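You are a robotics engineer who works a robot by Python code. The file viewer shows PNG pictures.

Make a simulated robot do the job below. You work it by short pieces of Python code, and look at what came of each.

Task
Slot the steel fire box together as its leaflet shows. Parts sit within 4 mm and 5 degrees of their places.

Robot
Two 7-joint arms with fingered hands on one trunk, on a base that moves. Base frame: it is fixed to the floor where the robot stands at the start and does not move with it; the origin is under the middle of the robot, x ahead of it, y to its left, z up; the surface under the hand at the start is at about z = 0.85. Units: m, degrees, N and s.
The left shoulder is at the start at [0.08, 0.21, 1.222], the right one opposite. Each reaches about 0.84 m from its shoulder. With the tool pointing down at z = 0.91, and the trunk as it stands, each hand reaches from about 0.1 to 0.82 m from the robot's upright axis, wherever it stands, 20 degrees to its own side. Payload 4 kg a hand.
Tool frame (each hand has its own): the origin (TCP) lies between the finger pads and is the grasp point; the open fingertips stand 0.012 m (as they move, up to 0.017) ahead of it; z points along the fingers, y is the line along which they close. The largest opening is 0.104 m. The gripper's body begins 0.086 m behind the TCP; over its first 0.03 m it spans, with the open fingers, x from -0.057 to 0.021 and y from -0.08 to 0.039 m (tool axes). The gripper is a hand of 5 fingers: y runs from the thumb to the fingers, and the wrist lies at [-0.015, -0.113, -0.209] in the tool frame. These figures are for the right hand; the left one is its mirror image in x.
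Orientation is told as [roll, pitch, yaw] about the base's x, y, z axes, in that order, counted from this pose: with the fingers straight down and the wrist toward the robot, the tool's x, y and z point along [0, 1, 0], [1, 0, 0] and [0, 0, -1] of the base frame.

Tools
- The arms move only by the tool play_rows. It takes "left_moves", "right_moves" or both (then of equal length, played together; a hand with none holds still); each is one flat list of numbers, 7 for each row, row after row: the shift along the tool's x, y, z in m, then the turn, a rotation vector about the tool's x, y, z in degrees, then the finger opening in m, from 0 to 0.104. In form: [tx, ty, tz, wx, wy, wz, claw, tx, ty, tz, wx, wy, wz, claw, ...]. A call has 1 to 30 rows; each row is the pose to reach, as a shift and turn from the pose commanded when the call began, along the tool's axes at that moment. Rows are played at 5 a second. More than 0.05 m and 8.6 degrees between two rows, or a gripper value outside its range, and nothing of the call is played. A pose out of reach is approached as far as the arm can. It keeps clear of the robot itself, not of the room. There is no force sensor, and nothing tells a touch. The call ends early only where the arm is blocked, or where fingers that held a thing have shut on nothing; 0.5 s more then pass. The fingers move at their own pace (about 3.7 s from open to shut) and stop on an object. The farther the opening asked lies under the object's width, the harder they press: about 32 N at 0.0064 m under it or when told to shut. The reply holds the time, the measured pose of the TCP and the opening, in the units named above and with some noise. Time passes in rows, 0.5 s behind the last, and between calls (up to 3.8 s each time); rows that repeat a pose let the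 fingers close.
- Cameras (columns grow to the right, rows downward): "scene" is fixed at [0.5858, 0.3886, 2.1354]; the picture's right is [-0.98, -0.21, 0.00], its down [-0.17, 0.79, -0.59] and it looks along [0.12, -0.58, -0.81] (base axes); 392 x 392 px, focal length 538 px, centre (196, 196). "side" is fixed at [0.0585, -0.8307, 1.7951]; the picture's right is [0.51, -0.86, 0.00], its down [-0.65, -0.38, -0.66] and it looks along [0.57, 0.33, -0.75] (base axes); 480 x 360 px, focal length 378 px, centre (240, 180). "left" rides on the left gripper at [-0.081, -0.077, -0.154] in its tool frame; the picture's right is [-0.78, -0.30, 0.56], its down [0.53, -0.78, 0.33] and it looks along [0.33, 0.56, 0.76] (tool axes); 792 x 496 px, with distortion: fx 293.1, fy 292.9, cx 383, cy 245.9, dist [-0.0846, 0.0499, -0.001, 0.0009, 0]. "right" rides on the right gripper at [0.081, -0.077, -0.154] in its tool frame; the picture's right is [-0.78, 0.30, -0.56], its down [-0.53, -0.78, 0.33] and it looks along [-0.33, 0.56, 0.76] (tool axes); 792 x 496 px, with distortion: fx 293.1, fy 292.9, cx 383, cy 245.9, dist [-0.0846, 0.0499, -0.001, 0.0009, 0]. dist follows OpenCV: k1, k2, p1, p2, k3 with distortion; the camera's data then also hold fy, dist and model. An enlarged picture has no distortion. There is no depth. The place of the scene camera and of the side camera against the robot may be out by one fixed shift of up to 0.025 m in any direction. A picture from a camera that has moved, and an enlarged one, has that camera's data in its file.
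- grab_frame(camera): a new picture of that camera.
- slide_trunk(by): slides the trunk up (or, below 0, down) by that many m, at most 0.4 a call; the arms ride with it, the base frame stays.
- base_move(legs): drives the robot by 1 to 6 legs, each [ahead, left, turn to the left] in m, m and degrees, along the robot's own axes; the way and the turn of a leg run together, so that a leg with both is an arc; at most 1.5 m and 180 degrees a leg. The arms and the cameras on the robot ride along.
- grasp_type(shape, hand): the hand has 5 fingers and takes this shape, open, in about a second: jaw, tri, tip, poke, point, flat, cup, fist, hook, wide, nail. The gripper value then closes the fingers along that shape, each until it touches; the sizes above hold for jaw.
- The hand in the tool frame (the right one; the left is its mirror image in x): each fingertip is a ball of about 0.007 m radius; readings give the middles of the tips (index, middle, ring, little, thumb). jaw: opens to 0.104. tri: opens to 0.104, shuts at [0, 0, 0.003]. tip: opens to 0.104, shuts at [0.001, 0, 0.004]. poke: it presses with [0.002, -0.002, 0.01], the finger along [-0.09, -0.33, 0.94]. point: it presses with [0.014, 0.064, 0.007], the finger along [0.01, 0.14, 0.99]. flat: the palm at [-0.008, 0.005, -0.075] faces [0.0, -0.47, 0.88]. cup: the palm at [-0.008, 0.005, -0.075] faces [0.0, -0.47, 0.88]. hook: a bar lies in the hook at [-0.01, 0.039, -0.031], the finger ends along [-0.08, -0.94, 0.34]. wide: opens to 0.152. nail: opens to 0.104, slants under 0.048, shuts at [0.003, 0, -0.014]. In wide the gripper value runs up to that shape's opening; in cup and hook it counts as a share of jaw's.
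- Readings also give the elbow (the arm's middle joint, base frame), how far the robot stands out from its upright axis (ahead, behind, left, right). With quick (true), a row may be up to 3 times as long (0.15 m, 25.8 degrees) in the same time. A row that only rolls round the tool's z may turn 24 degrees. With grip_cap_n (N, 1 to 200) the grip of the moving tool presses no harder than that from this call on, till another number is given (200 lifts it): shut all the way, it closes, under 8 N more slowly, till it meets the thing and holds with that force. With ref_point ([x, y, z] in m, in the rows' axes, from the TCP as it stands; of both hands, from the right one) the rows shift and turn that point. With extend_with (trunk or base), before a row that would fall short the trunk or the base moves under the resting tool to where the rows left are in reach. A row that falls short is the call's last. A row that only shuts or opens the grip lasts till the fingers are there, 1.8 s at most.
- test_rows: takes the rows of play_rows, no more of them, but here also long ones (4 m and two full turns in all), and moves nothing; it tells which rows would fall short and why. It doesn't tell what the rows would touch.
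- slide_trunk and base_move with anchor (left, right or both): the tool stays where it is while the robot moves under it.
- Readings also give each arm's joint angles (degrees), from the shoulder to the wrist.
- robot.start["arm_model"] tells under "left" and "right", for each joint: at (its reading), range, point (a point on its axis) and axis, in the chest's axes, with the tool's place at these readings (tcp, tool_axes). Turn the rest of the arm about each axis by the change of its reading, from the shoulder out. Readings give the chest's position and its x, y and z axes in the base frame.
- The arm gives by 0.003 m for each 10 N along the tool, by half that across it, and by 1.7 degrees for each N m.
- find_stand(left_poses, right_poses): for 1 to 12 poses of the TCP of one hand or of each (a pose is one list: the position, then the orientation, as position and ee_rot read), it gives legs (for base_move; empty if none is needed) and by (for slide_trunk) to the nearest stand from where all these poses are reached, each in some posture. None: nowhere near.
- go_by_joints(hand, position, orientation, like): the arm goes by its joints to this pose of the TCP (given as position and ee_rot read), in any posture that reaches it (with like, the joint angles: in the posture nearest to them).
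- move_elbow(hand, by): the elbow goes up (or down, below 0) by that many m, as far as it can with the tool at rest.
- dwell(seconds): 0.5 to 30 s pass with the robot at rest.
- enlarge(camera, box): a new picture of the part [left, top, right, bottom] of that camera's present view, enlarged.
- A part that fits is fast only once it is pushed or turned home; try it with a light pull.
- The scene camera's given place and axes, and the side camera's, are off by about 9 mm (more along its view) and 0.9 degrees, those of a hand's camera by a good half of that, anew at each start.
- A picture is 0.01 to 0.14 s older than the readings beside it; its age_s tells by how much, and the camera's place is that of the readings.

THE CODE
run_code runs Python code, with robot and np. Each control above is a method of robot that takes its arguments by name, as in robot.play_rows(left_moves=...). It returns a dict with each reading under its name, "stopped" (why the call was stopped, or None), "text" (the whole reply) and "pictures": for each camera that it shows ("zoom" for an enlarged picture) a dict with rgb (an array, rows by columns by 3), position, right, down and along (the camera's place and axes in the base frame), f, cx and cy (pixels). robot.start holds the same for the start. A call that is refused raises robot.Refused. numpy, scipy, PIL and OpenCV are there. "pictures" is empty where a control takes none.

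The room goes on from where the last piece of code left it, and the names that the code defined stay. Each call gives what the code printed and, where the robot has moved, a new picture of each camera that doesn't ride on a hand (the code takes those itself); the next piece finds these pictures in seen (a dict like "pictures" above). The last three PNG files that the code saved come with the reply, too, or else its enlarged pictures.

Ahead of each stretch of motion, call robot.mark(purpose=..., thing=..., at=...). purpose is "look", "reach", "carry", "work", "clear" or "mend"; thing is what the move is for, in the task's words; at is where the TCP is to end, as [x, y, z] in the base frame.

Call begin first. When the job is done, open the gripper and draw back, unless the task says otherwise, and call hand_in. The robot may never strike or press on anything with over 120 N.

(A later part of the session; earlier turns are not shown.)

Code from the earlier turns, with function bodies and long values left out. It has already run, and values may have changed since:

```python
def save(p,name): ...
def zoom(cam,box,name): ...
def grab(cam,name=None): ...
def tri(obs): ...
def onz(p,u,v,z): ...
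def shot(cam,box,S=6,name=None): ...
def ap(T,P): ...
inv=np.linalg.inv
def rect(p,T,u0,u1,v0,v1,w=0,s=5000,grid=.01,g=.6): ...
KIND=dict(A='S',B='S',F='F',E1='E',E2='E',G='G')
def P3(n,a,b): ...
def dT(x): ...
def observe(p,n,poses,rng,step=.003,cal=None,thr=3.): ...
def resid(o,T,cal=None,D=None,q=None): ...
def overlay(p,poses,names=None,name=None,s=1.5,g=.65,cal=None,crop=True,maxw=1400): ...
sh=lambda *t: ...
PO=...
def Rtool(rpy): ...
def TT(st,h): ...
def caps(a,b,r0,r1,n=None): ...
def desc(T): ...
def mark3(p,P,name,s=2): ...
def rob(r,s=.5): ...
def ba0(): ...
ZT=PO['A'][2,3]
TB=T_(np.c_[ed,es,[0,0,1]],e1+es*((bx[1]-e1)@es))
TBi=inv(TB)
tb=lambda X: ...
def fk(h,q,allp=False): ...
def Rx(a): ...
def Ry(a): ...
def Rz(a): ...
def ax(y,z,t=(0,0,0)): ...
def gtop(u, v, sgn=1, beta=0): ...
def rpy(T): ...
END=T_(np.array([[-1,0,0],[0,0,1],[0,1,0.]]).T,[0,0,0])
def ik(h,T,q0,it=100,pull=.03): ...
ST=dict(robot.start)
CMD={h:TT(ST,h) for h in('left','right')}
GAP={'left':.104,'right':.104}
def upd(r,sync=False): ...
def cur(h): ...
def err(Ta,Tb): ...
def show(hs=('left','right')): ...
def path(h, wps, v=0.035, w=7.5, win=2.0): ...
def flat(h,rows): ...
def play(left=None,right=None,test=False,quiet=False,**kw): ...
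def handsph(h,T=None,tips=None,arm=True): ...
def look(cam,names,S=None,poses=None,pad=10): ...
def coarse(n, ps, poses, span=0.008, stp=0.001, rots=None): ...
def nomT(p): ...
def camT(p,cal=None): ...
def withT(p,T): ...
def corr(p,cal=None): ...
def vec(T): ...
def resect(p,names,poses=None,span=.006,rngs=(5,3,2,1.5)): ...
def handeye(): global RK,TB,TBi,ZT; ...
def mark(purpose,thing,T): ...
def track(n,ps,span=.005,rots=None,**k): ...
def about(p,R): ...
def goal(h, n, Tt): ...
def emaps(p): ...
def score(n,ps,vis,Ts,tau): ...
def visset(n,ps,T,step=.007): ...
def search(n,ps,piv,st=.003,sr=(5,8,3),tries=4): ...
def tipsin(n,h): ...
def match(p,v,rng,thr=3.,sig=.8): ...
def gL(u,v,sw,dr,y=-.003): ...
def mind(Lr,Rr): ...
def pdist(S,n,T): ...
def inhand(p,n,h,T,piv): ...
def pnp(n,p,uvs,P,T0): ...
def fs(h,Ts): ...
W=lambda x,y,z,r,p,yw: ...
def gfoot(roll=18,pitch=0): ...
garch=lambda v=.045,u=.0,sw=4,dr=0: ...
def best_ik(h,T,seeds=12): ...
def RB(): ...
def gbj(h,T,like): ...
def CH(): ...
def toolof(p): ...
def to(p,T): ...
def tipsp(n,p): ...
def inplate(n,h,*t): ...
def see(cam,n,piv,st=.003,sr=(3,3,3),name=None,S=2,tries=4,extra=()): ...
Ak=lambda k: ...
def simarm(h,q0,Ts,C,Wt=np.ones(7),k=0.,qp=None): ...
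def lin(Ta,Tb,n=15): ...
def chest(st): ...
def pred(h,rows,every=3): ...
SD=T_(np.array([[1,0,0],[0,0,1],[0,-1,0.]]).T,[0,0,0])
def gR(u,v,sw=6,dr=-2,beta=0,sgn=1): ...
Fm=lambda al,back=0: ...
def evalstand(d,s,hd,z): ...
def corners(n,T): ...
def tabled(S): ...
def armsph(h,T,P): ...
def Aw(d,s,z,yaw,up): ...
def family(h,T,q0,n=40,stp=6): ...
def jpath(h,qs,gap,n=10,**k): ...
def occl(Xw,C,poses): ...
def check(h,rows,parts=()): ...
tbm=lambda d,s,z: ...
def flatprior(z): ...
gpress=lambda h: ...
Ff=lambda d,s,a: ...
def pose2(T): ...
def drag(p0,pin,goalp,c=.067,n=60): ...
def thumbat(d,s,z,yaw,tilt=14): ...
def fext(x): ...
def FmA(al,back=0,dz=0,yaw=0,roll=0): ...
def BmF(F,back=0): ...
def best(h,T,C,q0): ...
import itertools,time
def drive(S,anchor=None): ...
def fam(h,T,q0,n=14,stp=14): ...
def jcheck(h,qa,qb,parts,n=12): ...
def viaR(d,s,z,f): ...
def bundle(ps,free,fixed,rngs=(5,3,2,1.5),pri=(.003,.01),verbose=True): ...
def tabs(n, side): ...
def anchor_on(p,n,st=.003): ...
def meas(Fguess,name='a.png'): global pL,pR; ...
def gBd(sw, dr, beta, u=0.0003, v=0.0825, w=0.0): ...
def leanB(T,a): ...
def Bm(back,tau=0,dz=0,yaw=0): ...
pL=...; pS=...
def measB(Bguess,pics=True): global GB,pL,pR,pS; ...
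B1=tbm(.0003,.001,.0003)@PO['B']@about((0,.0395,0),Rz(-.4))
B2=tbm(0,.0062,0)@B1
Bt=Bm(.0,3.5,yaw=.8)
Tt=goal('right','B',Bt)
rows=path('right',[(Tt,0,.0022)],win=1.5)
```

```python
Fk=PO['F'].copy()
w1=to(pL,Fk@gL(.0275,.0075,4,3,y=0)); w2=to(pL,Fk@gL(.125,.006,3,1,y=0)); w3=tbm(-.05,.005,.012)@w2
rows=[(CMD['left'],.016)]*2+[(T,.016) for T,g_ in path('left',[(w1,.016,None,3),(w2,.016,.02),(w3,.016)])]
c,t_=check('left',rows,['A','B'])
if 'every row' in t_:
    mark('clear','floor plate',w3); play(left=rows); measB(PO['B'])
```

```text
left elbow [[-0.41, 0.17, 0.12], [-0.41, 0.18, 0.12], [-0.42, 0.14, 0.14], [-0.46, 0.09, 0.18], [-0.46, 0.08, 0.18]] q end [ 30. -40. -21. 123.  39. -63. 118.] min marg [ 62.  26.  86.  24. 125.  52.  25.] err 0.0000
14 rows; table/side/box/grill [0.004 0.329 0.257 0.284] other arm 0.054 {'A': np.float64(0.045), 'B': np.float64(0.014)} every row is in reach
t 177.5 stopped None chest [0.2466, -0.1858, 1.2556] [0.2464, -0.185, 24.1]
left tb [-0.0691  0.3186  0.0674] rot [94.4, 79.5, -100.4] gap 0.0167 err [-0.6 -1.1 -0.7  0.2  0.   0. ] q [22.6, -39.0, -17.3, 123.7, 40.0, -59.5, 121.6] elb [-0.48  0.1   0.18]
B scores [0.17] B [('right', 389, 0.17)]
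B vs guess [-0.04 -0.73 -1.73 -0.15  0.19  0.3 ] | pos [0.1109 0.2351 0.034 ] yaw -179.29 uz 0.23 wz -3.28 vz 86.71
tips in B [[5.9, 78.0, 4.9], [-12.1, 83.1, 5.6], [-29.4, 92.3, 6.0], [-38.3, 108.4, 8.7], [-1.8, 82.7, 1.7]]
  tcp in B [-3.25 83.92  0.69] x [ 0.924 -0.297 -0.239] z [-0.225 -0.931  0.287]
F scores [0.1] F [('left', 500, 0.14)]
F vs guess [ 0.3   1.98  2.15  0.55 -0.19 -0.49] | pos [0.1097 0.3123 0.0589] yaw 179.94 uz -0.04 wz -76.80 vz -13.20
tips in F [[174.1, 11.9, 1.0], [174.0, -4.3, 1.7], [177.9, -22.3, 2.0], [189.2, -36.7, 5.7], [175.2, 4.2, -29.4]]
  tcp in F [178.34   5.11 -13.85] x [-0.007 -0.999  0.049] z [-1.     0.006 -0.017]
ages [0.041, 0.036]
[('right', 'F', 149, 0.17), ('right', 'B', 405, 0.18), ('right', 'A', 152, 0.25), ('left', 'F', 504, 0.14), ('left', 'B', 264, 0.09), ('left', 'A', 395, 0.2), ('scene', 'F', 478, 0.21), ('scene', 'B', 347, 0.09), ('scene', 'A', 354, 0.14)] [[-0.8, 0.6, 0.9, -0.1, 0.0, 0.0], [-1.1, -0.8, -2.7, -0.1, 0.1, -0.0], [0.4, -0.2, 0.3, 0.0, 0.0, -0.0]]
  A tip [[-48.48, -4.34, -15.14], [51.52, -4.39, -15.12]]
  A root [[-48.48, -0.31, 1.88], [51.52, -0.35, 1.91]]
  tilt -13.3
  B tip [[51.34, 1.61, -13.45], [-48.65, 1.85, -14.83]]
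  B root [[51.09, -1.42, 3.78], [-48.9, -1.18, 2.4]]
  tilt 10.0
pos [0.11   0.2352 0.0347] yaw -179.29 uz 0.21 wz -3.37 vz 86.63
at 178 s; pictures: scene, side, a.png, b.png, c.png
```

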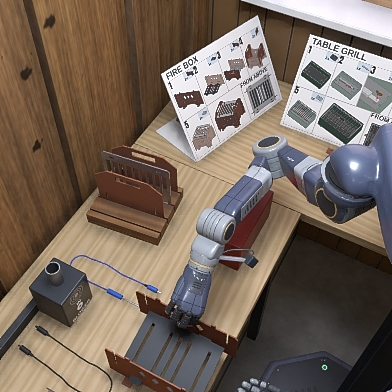

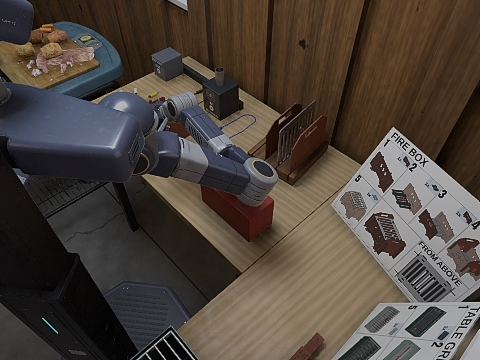

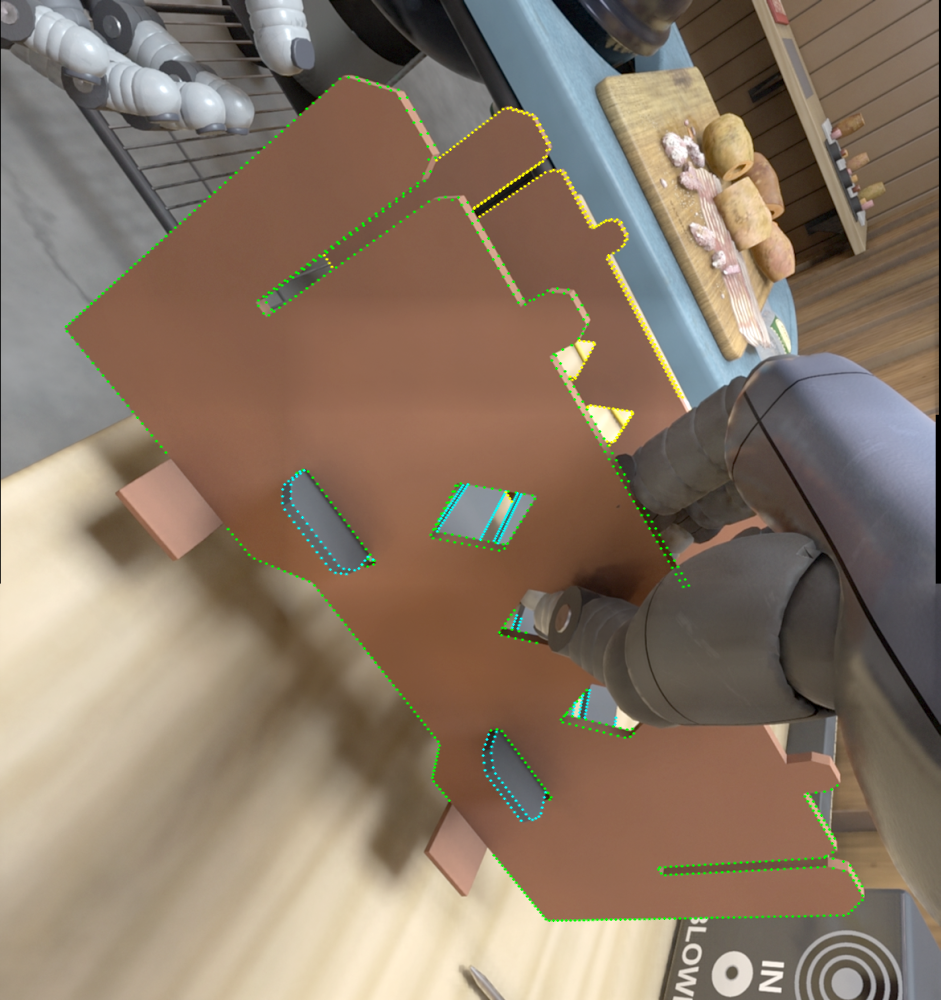

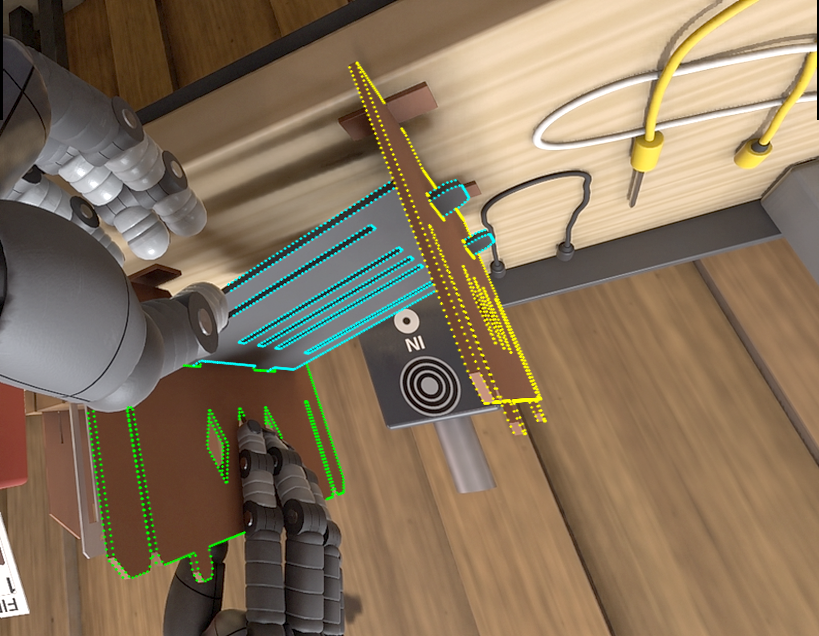

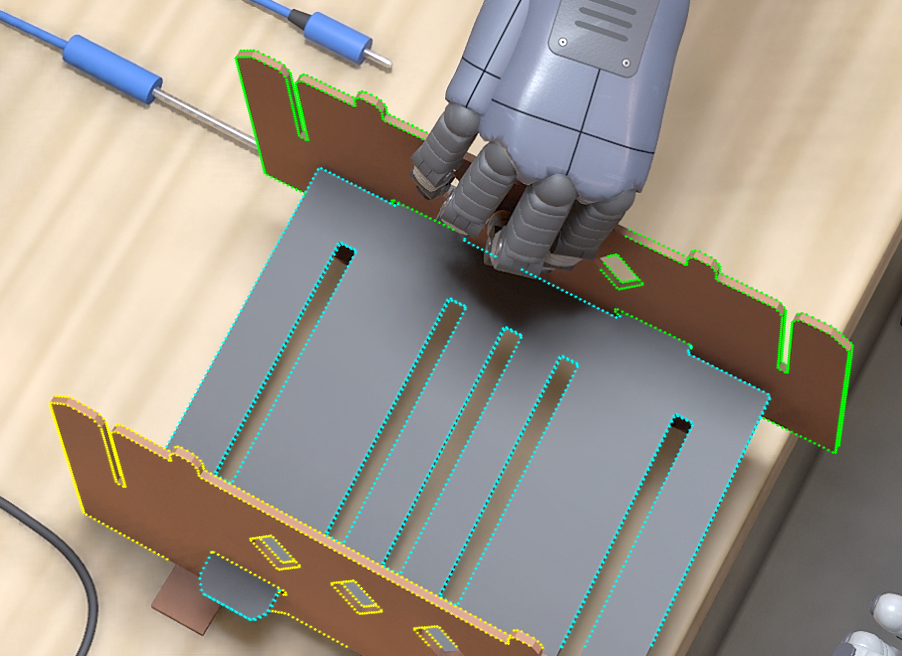

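```python
def Barc(al,tau=0,L=.150,yaw=0): return PO['A']@sh(0,.0395,0)@inv(SD)@Rx(-al)@sh(0,-L,0)@Rx(al-tau)@Rz(yaw)@sh(0,0,-.0395)@END
wp=[(goal('right','B',tbm(dd,0,0)@Barc(al,tau,.1497,yaw)),0,vv) for al,tau,dd,yaw,vv in((10,2.5,.0015,.3,.005),(6,1.3,.0006,0,.005),(3,.5,0,-.3,.004),(.9,0,0,-.3,.003))]
rows=path('right',wp); mark('carry','second side plate',wp[-1][0]); play(right=rows)
PO['F']=FmA(1,dz=-.001); measB(Barc(.9)); print(np.round(err(TBi@PO['B'],TBi@Barc(0)),2))
```

```text
t 179.9 stopped None chest [0.2466, -0.1858, 1.2556] [0.2464, -0.185, 24.1]
right tb [0.1094 0.2373 0.0888] rot [-17.7, -11.9, 92.8] gap 0.0 err [ 1.4  1.4  0.  -0.3 -0.   0. ] q [79.0, 54.4, -103.7, 115.4, 65.1, -43.9, -38.7] elb [ 0.07 -0.22  0.23]
B scores [0.19] B [('right', 431, 0.17)]
B vs guess [ 1.49 -1.04 -0.04 -0.6   0.04  0.17] | pos [0.1089 0.2325 0.0024] yaw -179.88 uz 0.05 wz -0.62 vz 89.38
tips in B [[5.4, 78.5, 5.3], [-12.1, 83.1, 5.3], [-28.8, 92.7, 7.4], [-38.3, 108.6, 8.1], [-1.8, 82.7, 1.4]]
  tcp in B [-3.25 83.93  0.4 ] x [ 0.925 -0.301 -0.233] z [-0.23  -0.929  0.289]
F scores [0.12] F [('left', 503, 0.13)]
F vs guess [ 1.6   1.54  1.87 -0.07  0.02 -0.3 ] | pos [0.1091 0.3101 0.0417] yaw 179.64 uz 0.02 wz -88.91 vz -1.09
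tips in F [[172.4, 13.1, -12.8], [172.3, -2.9, -15.6], [176.1, -20.5, -19.0], [187.2, -35.4, -18.5], [173.5, 12.0, -44.1]]
  tcp in F [176.64   9.6  -28.75] x [-0.011 -0.986 -0.164] z [-1.     0.014 -0.016]
ages [0.049, 0.043]
[('right', 'F', 115, 0.17), ('right', 'B', 419, 0.17), ('right', 'A', 165, 0.19), ('left', 'F', 510, 0.14), ('left', 'B', 197, 0.11), ('left', 'A', 398, 0.21), ('scene', 'F', 474, 0.25), ('scene', 'B', 344, 0.11), ('scene', 'A', 355, 0.16)] [[-1.2, 1.7, 0.8, -0.1, 0.0, 0.0], [-1.8, -1.3, -1.7, -0.0, 0.0, 0.1], [0.7, -0.5, 0.7, 0.0, 0.0, -0.0]]
  A tip [[-48.92, -1.39, -15.46], [51.08, -1.41, -15.08]]
  A root [[-48.99, -1.04, 2.04], [51.01, -1.06, 2.42]]
  tilt -1.1
  B tip [[49.6, -0.89, -14.84], [-50.4, -0.9, -15.51]]
  B root [[49.48, -1.02, 2.66], [-50.52, -1.02, 1.99]]
  tilt 0.4
pos [0.1074 0.2335 0.0029] yaw -179.89 uz 0.02 wz -0.74 vz 89.26
[-0.06 -0.01  2.89 -0.72  0.01  0.17]
at 180 s; pictures: scene, side, a.png, b.png, c.png
```

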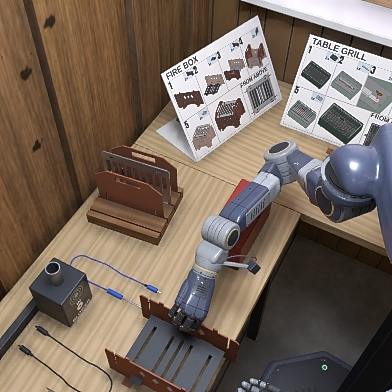

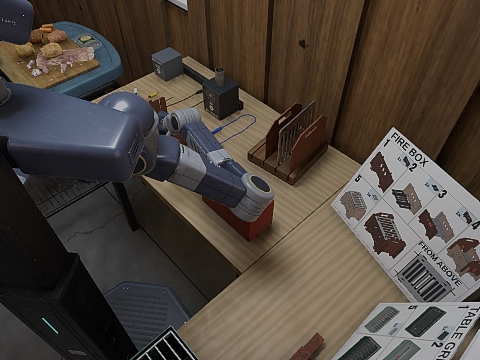

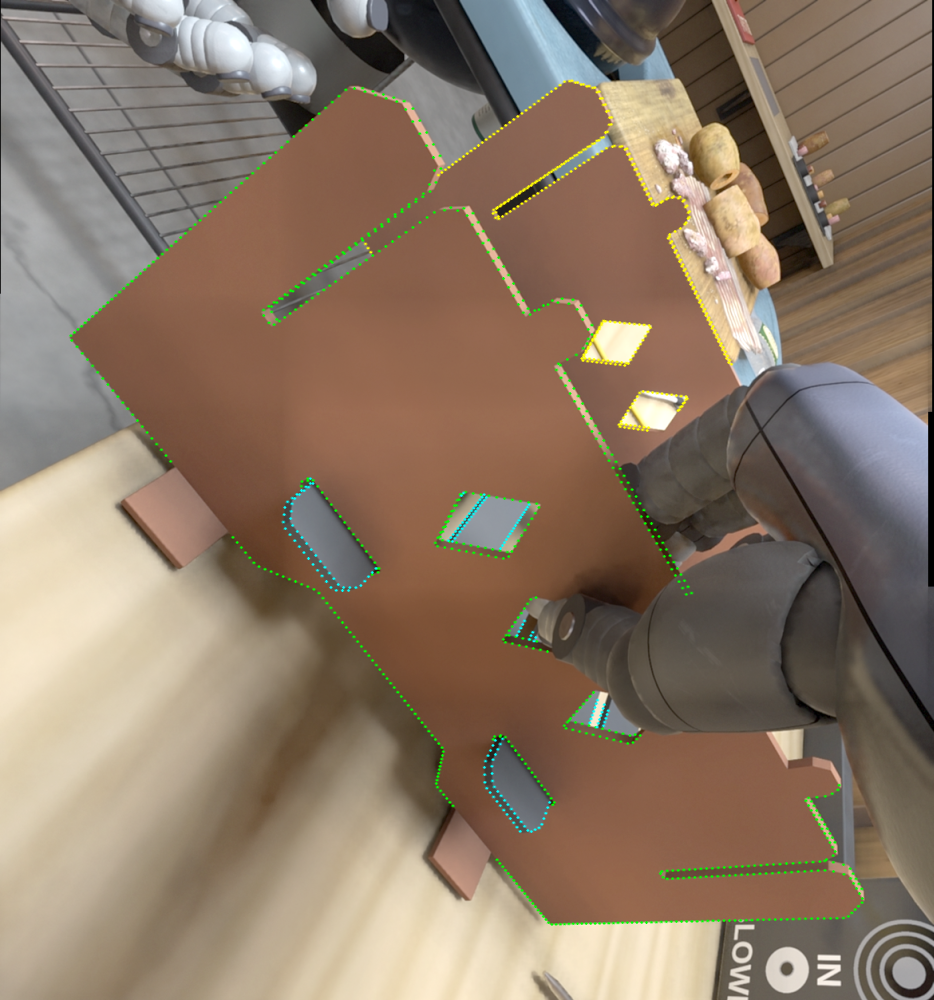

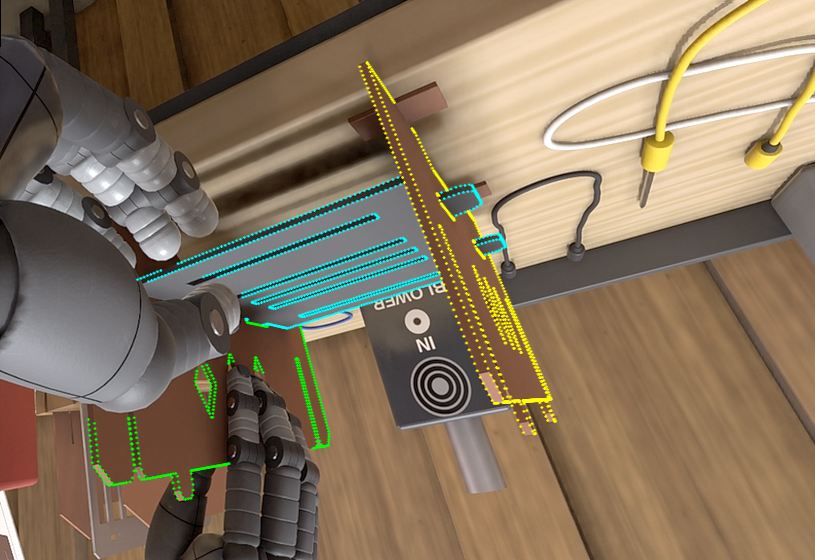

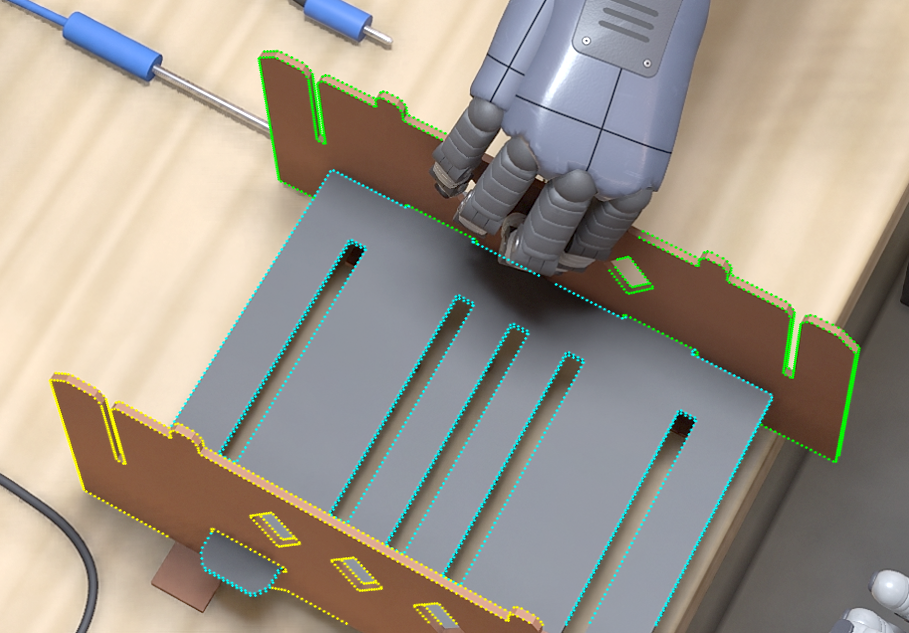

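```python
T1=tbm(0,-.0002,-.003)@CMD['right']; T2=tbm(0,-.0007,-.0033)@T1
rows=path('right',[(T1,0,.0015),(T2,0,.0015)],win=1); mark('carry','second side plate',T2); play(right=rows)
PO['F']=tbm(.001,0,0)@FmA(0,dz=-.001); measB(Barc(0),pics=False); print(np.round(err(TBi@PO['B'],TBi@Barc(0)),2)); overlay(pS,PO,['B','F','A'],'c.png',s=1)
```

```text
t 181.2 stopped None chest [0.2445, -0.1861, 1.2544] [0.2464, -0.185, 24.1]
right tb [0.1095 0.2345 0.0856] rot [-17.8, -12.4, 92.8] gap 0.0 err [ 1.5 -0.5  3.1  0.2  0.1 -0. ] q [79.8, 54.1, -104.6, 115.0, 65.5, -43.0, -39.9] elb [ 0.06 -0.22  0.23]
B scores [0.22] B [('right', 403, 0.19)]
B vs guess [ 1.97  0.21 -0.51  0.11  0.09  0.15] | pos [ 0.1094  0.2337 -0.0005] yaw -179.90 uz 0.10 wz 0.09 vz 89.87
tips in B [[5.4, 78.0, 5.1], [-12.1, 82.7, 5.2], [-29.4, 91.4, 6.6], [-38.2, 108.0, 8.1], [-1.7, 82.2, 1.2]]
  tcp in B [-3.22 83.48  0.26] x [ 0.925 -0.299 -0.235] z [-0.229 -0.931  0.284]
F scores [0.12] F [('left', 510, 0.13)]
F vs guess [ 0.38  1.44  1.73  0.03  0.03 -0.34] | pos [0.1089 0.31   0.0402] yaw 179.61 uz 0.03 wz -89.97 vz 0.01
tips in F [[172.7, 13.2, -14.1], [172.5, -2.7, -17.2], [176.3, -20.3, -20.9], [187.5, -35.2, -20.7], [173.8, 12.7, -45.4]]
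  tcp in F [176.89  10.01 -30.07] x [-0.012 -0.983 -0.183] z [-1.     0.015 -0.016]
ages [0.019, 0.048]
[('right', 'F', 106, 0.15), ('right', 'B', 400, 0.19), ('right', 'A', 154, 0.24), ('left', 'F', 514, 0.13), ('left', 'B', 190, 0.1), ('left', 'A', 395, 0.22), ('scene', 'F', 476, 0.25), ('scene', 'B', 346, 0.08), ('scene', 'A', 357, 0.15)] [[-2.1, 1.0, 0.5, -0.1, -0.1, 0.0], [-1.7, -1.3, -1.7, -0.0, 0.0, 0.1], [0.7, -0.1, 0.6, 0.0, 0.0, -0.0]]
  A tip [[-48.91, -1.15, -15.46], [51.09, -1.16, -15.04]]
  A root [[-48.98, -1.14, 2.04], [51.02, -1.16, 2.46]]
  tilt -0.0
  B tip [[49.59, -1.01, -14.78], [-50.41, -1.0, -15.46]]
  B root [[49.47, -1.02, 2.72], [-50.52, -1.02, 2.04]]
  tilt 0.0
pos [ 0.1073  0.2339 -0.    ] yaw -179.91 uz 0.01 wz 0.00 vz 89.98
[-0.11  0.39 -0.07  0.02  0.01  0.15]
at 181 s; pictures: scene, side, c.png
```

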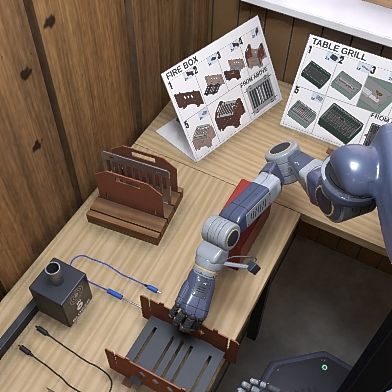

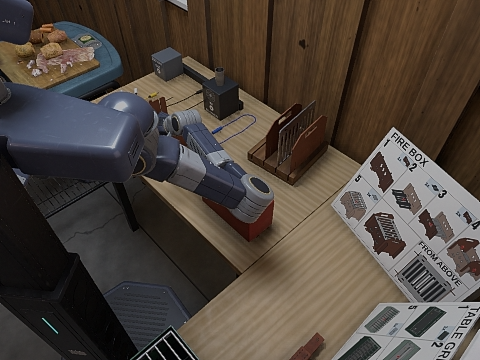

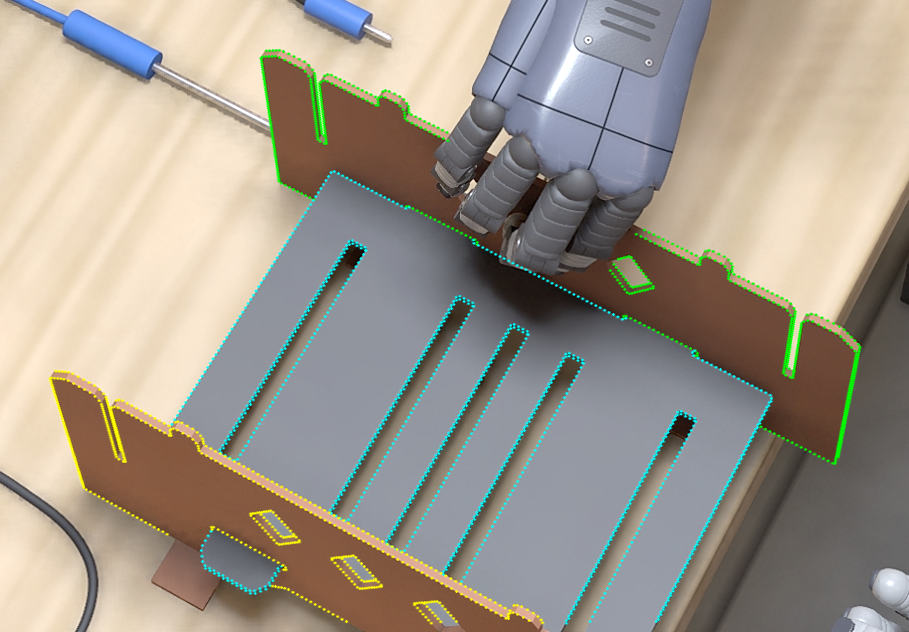

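```python
pS2=shot('scene',[60,330,150,392],6); pS2['fix']=pS['fix']
im=rect(corr(pS2),TB@sh(0,0,0.0),.15,.30,.36,.47,w=0,s=6000); save(im,'a.png')
for n in('E1','G'): print(n,[np.round(np.array(pp)*1000,1).tolist() for pp in P3[KIND[n]][:2]] if isinstance(P3,dict) else None)
pS0=dict(grab('scene'),cam='scene'); pD0=dict(grab('side'),cam='side')
for a,b in(((161,73),(413,149)),((196,161),(332,205))): X,r=tri([(corr(pS0),*a),(corr(pD0),*b)]); print(np.round(tb(X),3),r)
print(np.round(tb(onz(corr(pS0),284,101,ZT)),3),np.round(tb(onz(corr(pS0),280,122,ZT)),3))
```

```text
E1 None
G None
[[ 0.541 -0.4    0.201]] [0.0036 0.0036]
[[ 0.363 -0.295  0.002]] [0.0011 0.0011]
[[ 0.225 -0.688  0.   ]] [[ 0.198 -0.585  0.   ]]
at 181 s; pictures: a.png
```

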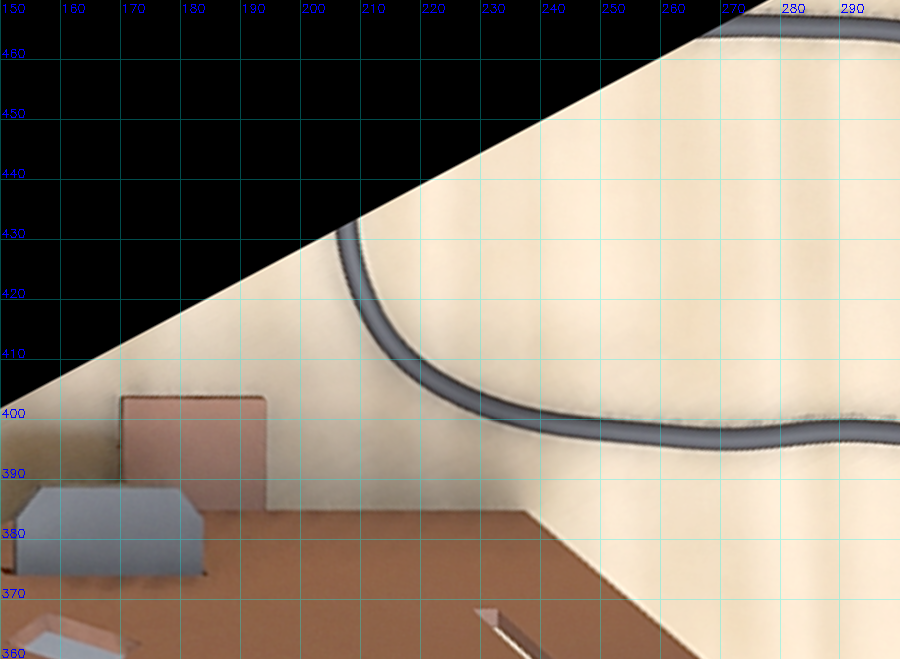

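```python
def gE(sw,dr,beta,u=0.,v=.143,w=0.):
    T=gR(0,0,sw,dr,beta); T[:3,3]=0; T=T@sh(0,0,-.003); return sh(u,v,w)@T
def tipsat(g): y=g/2+.0075; return np.array([[0.0063,y,0.004],[-0.0111,y,0.004],[-0.0277,y+.001,0],[-0.043,y+.002,-0.012],[0,-y,0.003]])
C=CH()
for n,drs in(('E1',(0,5,10,15)),('E2',(-5,-10,-15,-20))):
  for sw,dr,beta in itertools.product((0,8),drs,(0,8)):
    T=PO[n]@gE(sw,dr,beta,.008); q,e,m,P=ik('right',inv(C)@T,[60,76,-86,48,122,-66,-88],pull=0); S=np.vstack([handsph('right',T,tipsat(.02),arm=False),caps(*ap(C,P[[5,3]]),.05,.06)])
    print(n,sw,dr,beta,[round(float(pdist(S,k,PO[k])),3) for k in(n,'G')],np.round(q),round(e,4))
```

```text
E1 0 0 0 [0.007, 0.006] [ 62.  86. -89.  30. 122. -87. -91.] 0.0
E1 0 0 8 [0.007, 0.006] [ 70.  85. -88.  44. 120. -78. -90.] 0.0
E1 0 5 0 [0.006, 0.01] [ 62.  87. -91.  33. 120. -86. -88.] 0.0
E1 0 5 8 [0.006, 0.01] [ 70.  87. -90.  47. 117. -76. -86.] 0.0
E1 0 10 0 [0.005, 0.014] [ 61.  89. -93.  35. 117. -84. -85.] 0.0
E1 0 10 8 [0.005, 0.014] [ 69.  89. -93.  49. 115. -75. -82.] 0.0
E1 0 15 0 [0.004, 0.018] [ 60.  90. -96.  37. 115. -84. -82.] 0.0
E1 0 15 8 [0.004, 0.018] [ 67.  91. -95.  51. 112. -74. -78.] 0.0
E1 8 0 0 [0.007, 0.006] [  57.   86.  -89.   20.  122.  -94. -101.] 0.0
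E1 8 0 8 [0.007, 0.006] [ 66.  86. -88.  38. 120. -84. -98.] 0.0
E1 8 5 0 [0.006, 0.011] [ 57.  87. -91.  24. 120. -92. -97.] 0.0
E1 8 5 8 [0.006, 0.011] [ 66.  87. -90.  41. 118. -82. -95.] 0.0
E1 8 10 0 [0.005, 0.015] [ 56.  89. -93.  27. 118. -91. -94.] 0.0
E1 8 10 8 [0.005, 0.015] [ 65.  89. -92.  43. 115. -81. -91.] 0.0
E1 8 15 0 [0.004, 0.018] [ 55.  90. -95.  29. 115. -90. -91.] 0.0
E1 8 15 8 [0.004, 0.018] [ 64.  90. -95.  45. 113. -80. -87.] 0.0
E2 0 -5 0 [0.007, 0.006] [  57.   86.  -87.    2.  124. -103. -113.] 0.0318
E2 0 -5 8 [0.007, 0.006] [  69.   85.  -85.   20.  124.  -92. -110.] 0.0
E2 0 -10 0 [0.006, 0.009] [  58.   85.  -85.    2.  126. -105. -115.] 0.0451
E2 0 -10 8 [0.006, 0.009] [  66.   84.  -83.   10.  126.  -98. -115.] 0.0
E2 0 -15 0 [0.004, 0.013] [  59.   84.  -83.    2.  128. -107. -116.] 0.0563
E2 0 -15 8 [0.004, 0.013] [  62.   83.  -81.    2.  128. -103. -121.] 0.0235
E2 0 -20 0 [0.002, 0.017] [  59.   83.  -81.    2.  130. -109. -117.] 0.0664
E2 0 -20 8 [0.003, 0.017] [  62.   83.  -79.    2.  130. -106. -123.] 0.0429
E2 8 -5 0 [0.007, 0.004] [  55.   86.  -88.    2.  122. -106. -121.] 0.0505
E2 8 -5 8 [0.007, 0.004] [  62.   86.  -85.    7.  123. -100. -121.] 0.0
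E2 8 -10 0 [0.006, 0.008] [  56.   85.  -86.    2.  124. -108. -122.] 0.0604
E2 8 -10 8 [0.006, 0.008] [  59.   85.  -84.    2.  125. -104. -126.] 0.026
E2 8 -15 0 [0.005, 0.012] [  57.   84.  -84.    2.  127. -110. -124.] 0.0696
E2 8 -15 8 [0.006, 0.012] [  59.   84.  -82.    2.  127. -107. -128.] 0.0435
E2 8 -20 0 [0.005, 0.016] [  58.   83.  -82.    2.  129. -112. -125.] 0.0784
E2 8 -20 8 [0.005, 0.016] [  60.   83.  -80.    2.  129. -109. -130.] 0.0572
at 181 s; pictures: none, as the robot has not moved
```

```python
gE1=gE(6,7,12,.005,.1435)
Tg=PO['E1']@gE1; Tp=tbm(-.003,.003,.058)@Tg
To=inplate('B','right',.0013,.0004,0)
rows=[(T,.03) for T in lin(CMD['right'],To,4)[1:]]+[(To,.03)]*2
keep=CMD['right'],GAP['right']; CMD['right'],GAP['right']=To,.03
rows+=path('right',[(tbm(0,-.006,.062)@To,.03,.02),(tbm(-.10,.08,.075)@Tg,.026),(Tp,.022,.028)]); CMD['right'],GAP['right']=keep
c,t_=check('right',rows,['E1','G','A'])
print([round(float(pdist(handsph('right',T,tipsat(.028),arm=False),'B',PO['B'])),3) for T,g_ in rows[4:12]])
if 'every row' in t_:
    mark('clear','second side plate',rows[9][0]); Ak=PO['A'].copy()
    robot.mark(purpose='reach',thing='end plate',at=[float(x) for x in Tg[:3,3]])
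    play(right=rows)
    pR=see('right','E1',(0,0,0),st=.003,sr=(1.5,1,.5),name='a.png',extra=['G'])
```

```text
right elbow [[0.06, -0.22, 0.23], [0.06, -0.22, 0.23], [0.08, -0.23, 0.25], [0.09, -0.25, 0.32], [0.11, -0.24, 0.37], [0.13, -0.22, 0.38], [0.14, -0.21, 0.38]] q end [ 69.  87. -75.  50. 104. -86. -85.] min marg [28. 37. 42. 28. 60. 29. 87.] err 0.0000
23 rows; table/side/box/grill [0.068 0.172 0.058 0.218] other arm 0.145 {'E1': np.float64(0.023), 'G': np.float64(0.046), 'A': np.float64(0.117)} every row is in reach
[0.004, 0.006, 0.008, 0.006, 0.009, 0.019, 0.032, 0.047]
t 187.2 stopped None chest [0.2465, -0.1867, 1.2544] [0.2464, -0.185, 24.1]
right tb [ 0.4201 -0.0193  0.2129] rot [-11.4, 9.5, 85.3] gap 0.0219 err [ 0.6 -1.1 -0.4  0.1 -0.2 -0.2] q [70.1, 87.1, -74.4, 51.8, 103.8, -86.1, -84.1] elb [ 0.14 -0.22  0.38]
E1 scores [0.21] E1 [('right', 175, 0.21)]
E1 vs guess [-1.53 -2.26 -7.81 -0.41  1.17  0.53] | pos [ 0.427  -0.0271  0.0012] yaw -173.05 uz 1.21 wz -1.81 vz 87.82
tips in E1 [[15.5, 202.7, 16.5], [-1.3, 207.0, 17.6], [-17.1, 213.4, 21.0], [-27.7, 228.8, 25.3], [7.1, 210.2, -19.2]]
  tcp in E1 [  9.31 210.25  -0.36] x [ 0.972 -0.215 -0.091] z [-0.225 -0.967 -0.118]
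at 187 s; pictures: scene, side, a.png
```

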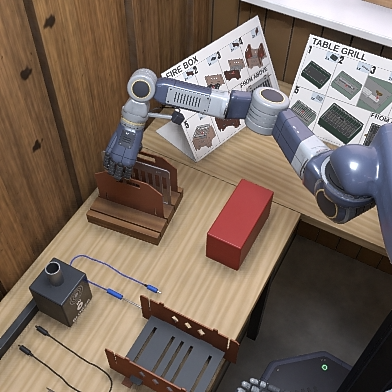

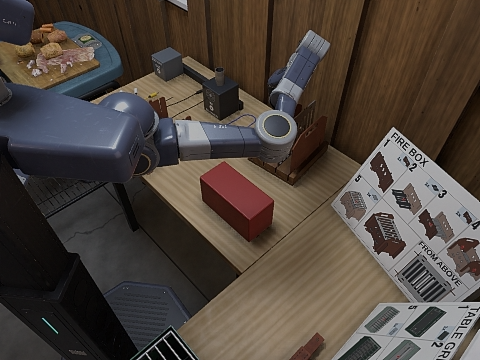

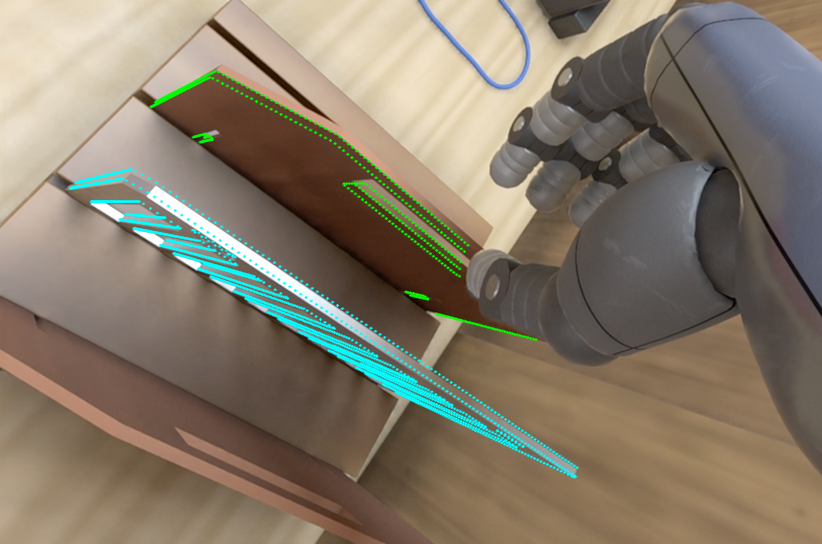

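```python
PO['E1']=Tg@inv(gE1); RACK={n:PO[n].copy() for n in('E1','G','E2')}
pS=look('scene',['A','F','B']); pL=look('left',['F','B','A'],S=2,pad=30); anchor_on(pL,'A')
bundle([pL,pS],['F','B'],['A'],rngs=(5,3,2,1.5)); tabs('A',1); tabs('B',-1); print(np.round(err(TBi@PO['B'],TBi@Barc(0)),2))
def rackcam(names,name='a.png'):
    p=look('right',names,S=3,pad=30); best=None; T0=camT(p); p['nom']=T0
    for dx in itertools.product((-.0015,.0015),(-.002,0,.002),(0,)):
        p['fix']=tbm(*dx)@T0; bundle([p],[],names,rngs=(6,4,2.5,1.5),pri=(.002,.004),verbose=False)
        ob=[observe(p,n,PO,1.5) for n in names]; sc=sum((abs(resid(o,PO[o['name']])/o['w'])<.7).sum() for o in ob if len(o['w']))
        if best is None or sc>best[0]: best=(sc,p['fix'])
    p['fix']=best[1]; bundle([p],[],names,rngs=(1.5,),pri=(.002,.004)); print(best[0]); tipsp(names[0],p); overlay(p,PO,names,name,s=1,crop=False,maxw=1200); return p
pR=rackcam(['E1','G','E2'])
```

```text
A scores [0.25 0.26 0.26 0.26] A [('left', 371, 0.18)]
A vs guess [-0.16  1.22  1.8  -0.   -0.03 -0.13] | pos [0.1074 0.3848 0.0018] yaw -0.18 uz 0.03 wz 0.02 vz 89.96
[('left', 'F', 516, 0.13), ('left', 'B', 289, 0.11), ('left', 'A', 373, 0.2), ('scene', 'F', 482, 0.28), ('scene', 'B', 484, 0.09), ('scene', 'A', 355, 0.14)] [[-1.7, -1.2, -1.6, -0.0, 0.0, 0.1], [0.5, -0.1, 0.2, 0.0, 0.0, -0.0]]
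  A tip [[-48.85, -1.18, -15.4], [51.15, -1.22, -15.0]]
  A root [[-48.92, -1.19, 2.1], [51.08, -1.23, 2.5]]
  tilt 0.0
  B tip [[49.59, -0.83, -14.76], [-50.41, -0.83, -15.41]]
  B root [[49.47, -0.84, 2.74], [-50.53, -0.84, 2.09]]
  tilt 0.0
[-0.03  0.3  -0.39  0.03  0.02  0.15]
[('right', 'E1', 263, 0.17), ('right', 'G', 1081, 0.22), ('right', 'E2', 289, 0.25)] [[-0.7, 1.2, 0.3, -0.1, -0.1, -0.1]]
1547
tips in E1 [[13.8, 195.4, 16.2], [-3.1, 199.4, 17.5], [-19.0, 205.4, 21.0], [-29.8, 220.5, 25.5], [4.9, 202.9, -19.4]]
  tcp in E1 [  7.29 202.89  -0.54] x [ 0.976 -0.195 -0.101] z [-0.207 -0.971 -0.122]
at 187 s; pictures: a.png
```

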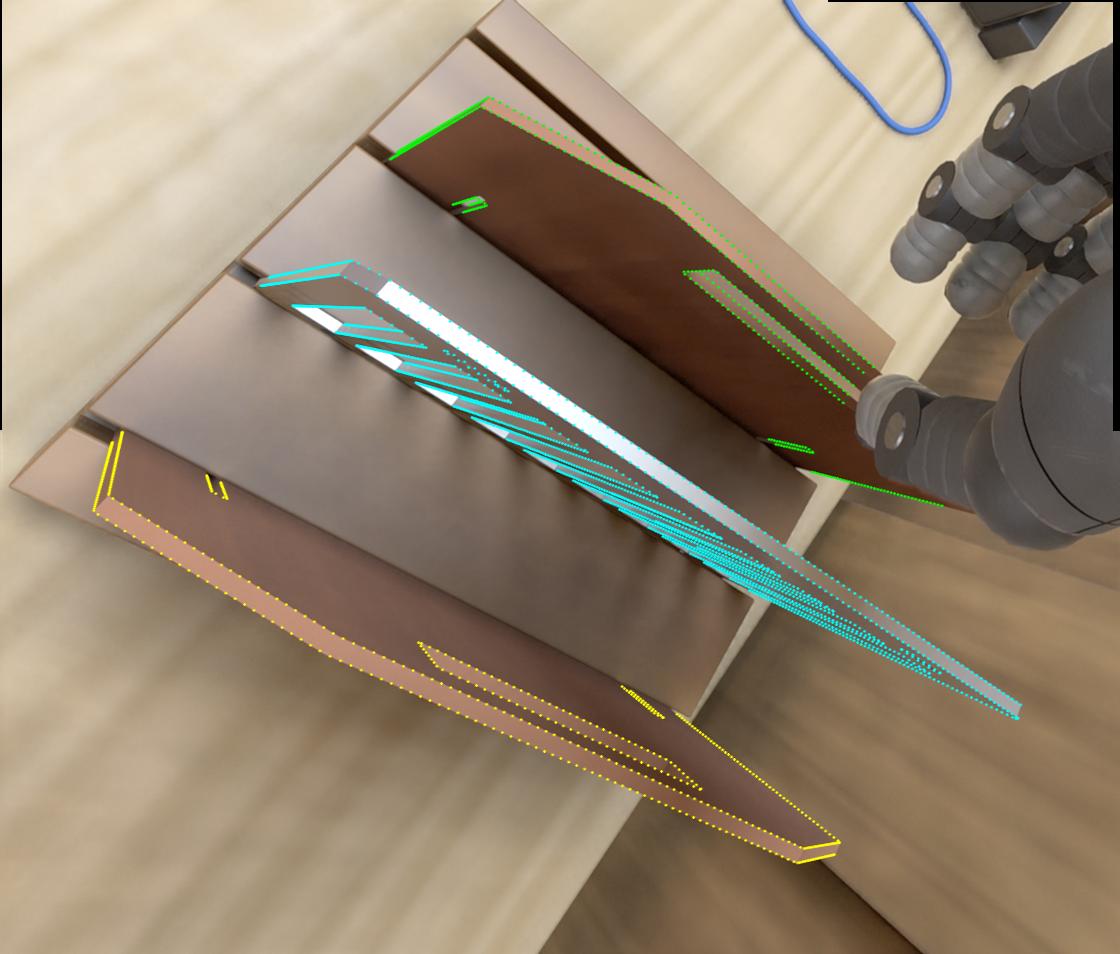

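```python
PO['B']=Barc(0)@inv(Barc(0))@tbm(0,0,-(TBi@PO['B'])[2,3])@PO['B']
Tg=to(pR,PO['E1']@gE1)
rows=path('right',[(tbm(0,0,.014)@Tg,.02,.02),(Tg,.014,.007)]); c,t_=check('right',rows,['E1','G'])
mark('reach','end plate',Tg); play(right=rows); pR=rackcam(['E1','G','E2'])
```

```text
right elbow [[0.14, -0.22, 0.38], [0.13, -0.21, 0.36], [0.13, -0.21, 0.35]] q end [ 69.  82. -77.  50. 101. -82. -88.] min marg [38. 37. 70. 48. 61. 29. 84.] err 0.0000
7 rows; table/side/box/grill [0.139 0.262 0.18  0.268] other arm 0.269 {'E1': np.float64(0.004), 'G': np.float64(0.014)} every row is in reach
t 188.9 stopped None chest [0.2465, -0.1865, 1.2547] [0.2464, -0.185, 24.1]
right tb [ 0.4212 -0.0192  0.1565] rot [-11.1, 9.4, 85.5] gap 0.0119 err [ 0.  -0.6 -0.4  0.2  0.1 -0.2] q [70.0, 81.7, -77.2, 50.9, 101.8, -81.5, -87.6] elb [ 0.14 -0.22  0.35]
[('right', 'E1', 137, 0.88), ('right', 'G', 1056, 0.21), ('right', 'E2', 260, 0.26)] [[-2.3, 0.6, 0.7, -0.0, -0.1, 0.0]]
1295
tips in E1 [[11.3, 138.6, 12.6], [-5.0, 143.2, 15.3], [-21.2, 150.0, 17.4], [-32.3, 164.3, 23.5], [3.2, 145.6, -15.5]]
  tcp in E1 [  5.19 146.53   0.56] x [ 0.975 -0.193 -0.107] z [-0.206 -0.971 -0.122]
at 189 s; pictures: scene, side, a.png
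```

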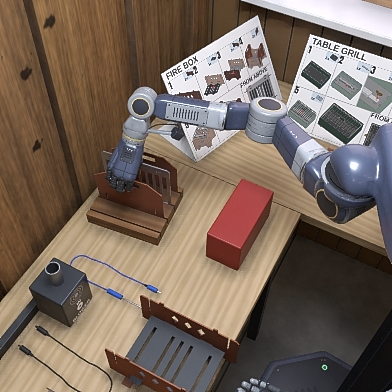

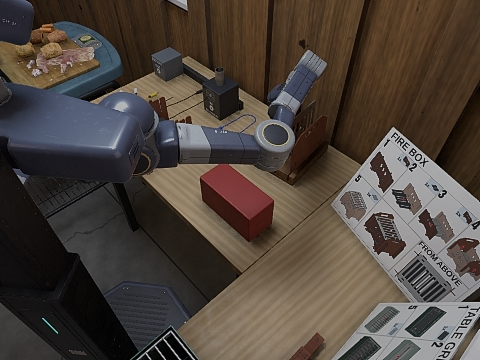

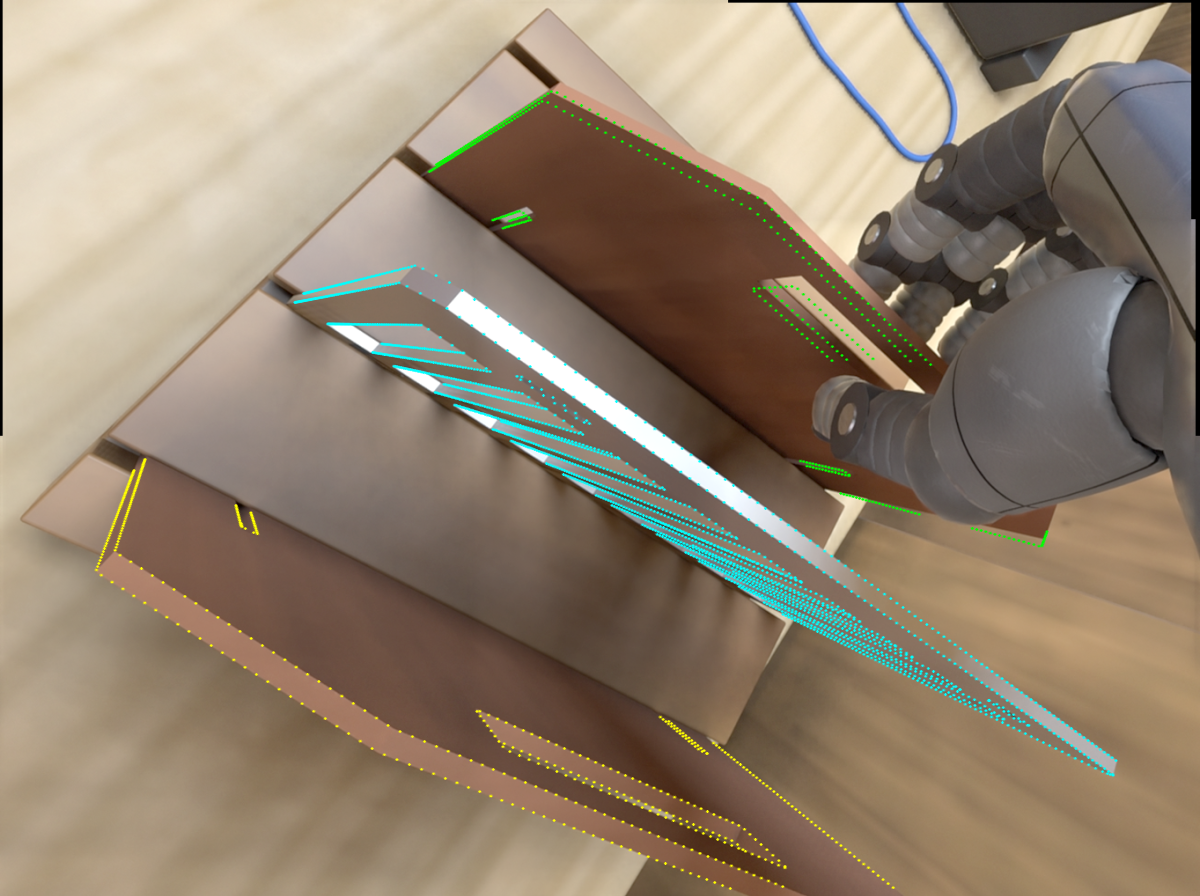

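```python
def railfit(n,p):   # a racked plate can only lean in its groove
    best=[]
    for a in np.arange(-1,4.01,.1):
        T=RACK[n]@about((0,.0145,0),Rx(a)); po=dict(PO); po[n]=T; o=observe(p,n,po,2); best.append(((abs(resid(o,T)/o['w'])<1).sum(),a,T))
    b=max(best,key=lambda x:x[0]); print('lean',b[:2]); PO[n]=b[2]
railfit('E1',pR); tipsp('E1',pR)
Tc=to(pR,PO['E1']@gE(6,1,11,.005,.1428,-.001))
rows=[(T,0.0) for T in lin(CMD['right'],Tc,4)[1:]]+[(Tc,0.0)]*2
print(np.round(err(TBi@Tc,TBi@CMD['right']),1),pdist(handsph('right',Tc,tipsat(0),arm=False),'G',PO['G']))
```

```text
lean (np.int64(214), np.float64(1.1999999999999993))
tips in E1 [[11.3, 138.8, 10.0], [-5.0, 143.5, 12.6], [-21.2, 150.3, 14.5], [-32.3, 164.7, 20.3], [3.2, 145.2, -18.3]]
  tcp in E1 [  5.19 146.51  -2.21] x [ 0.975 -0.196 -0.102] z [-0.206 -0.973 -0.102]
[-0.5  1.  -0.6  4.6  1.5  1. ] 0.01733990261923289
at 189 s; pictures: none, as the robot has not moved
```

```python
mark('reach','end plate',Tc); play(right=rows,grip_cap_n=28); print(ST['right_fingertips'])
pR=rackcam(['G','E2']); railfit('E1',pR); tipsp('E1',pR); overlay(pR,PO,['E1','G'],'a.png',s=1,crop=False,maxw=1200)
z=zoom('scene',[90,140,160,210],'b.png')
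```

```text
t 190.4 stopped None chest [0.2471, -0.1865, 1.2539] [0.2464, -0.1851, 24.1]
right tb [ 0.4211 -0.0202  0.1534] rot [-10.5, 4.9, 86.8] gap 0.0 err [ 0.4 -2.6 -2.9 -0.1  0.   0.1] q [69.7, 80.3, -74.9, 47.3, 104.5, -83.6, -91.6] elb [ 0.13 -0.21  0.34]
[[0.0068, 0.003, 0.0033], [-0.0101, 0.0014, 0.0021], [-0.0276, 0.003, 0.0001], [-0.0432, 0.0015, -0.0126], [-0.0005, -0.0026, 0.0026]]
[('right', 'G', 1172, 0.2), ('right', 'E2', 209, 0.26)] [[-1.6, 1.8, -0.0, -0.2, -0.1, -0.1]]
1308
tips in G [[11.8, 50.9, 52.4], [-4.6, 55.3, 52.7], [-21.2, 60.4, 56.3], [-34.1, 75.9, 57.0], [4.3, 53.3, 47.7]]
  tcp in G [ 5.52 55.61 50.33] x [ 0.977 -0.184 -0.109] z [-0.19  -0.981 -0.039]
lean (np.int64(138), np.float64(1.1999999999999993))
tips in E1 [[11.8, 139.6, -0.1], [-4.6, 144.0, 0.2], [-21.2, 149.1, 3.6], [-34.1, 164.6, 4.0], [4.3, 141.9, -4.8]]
  tcp in E1 [  5.52 144.21  -2.25] x [ 0.977 -0.187 -0.105] z [-0.19  -0.982 -0.019]
at 190 s; pictures: scene, side, a.png, b.png
```

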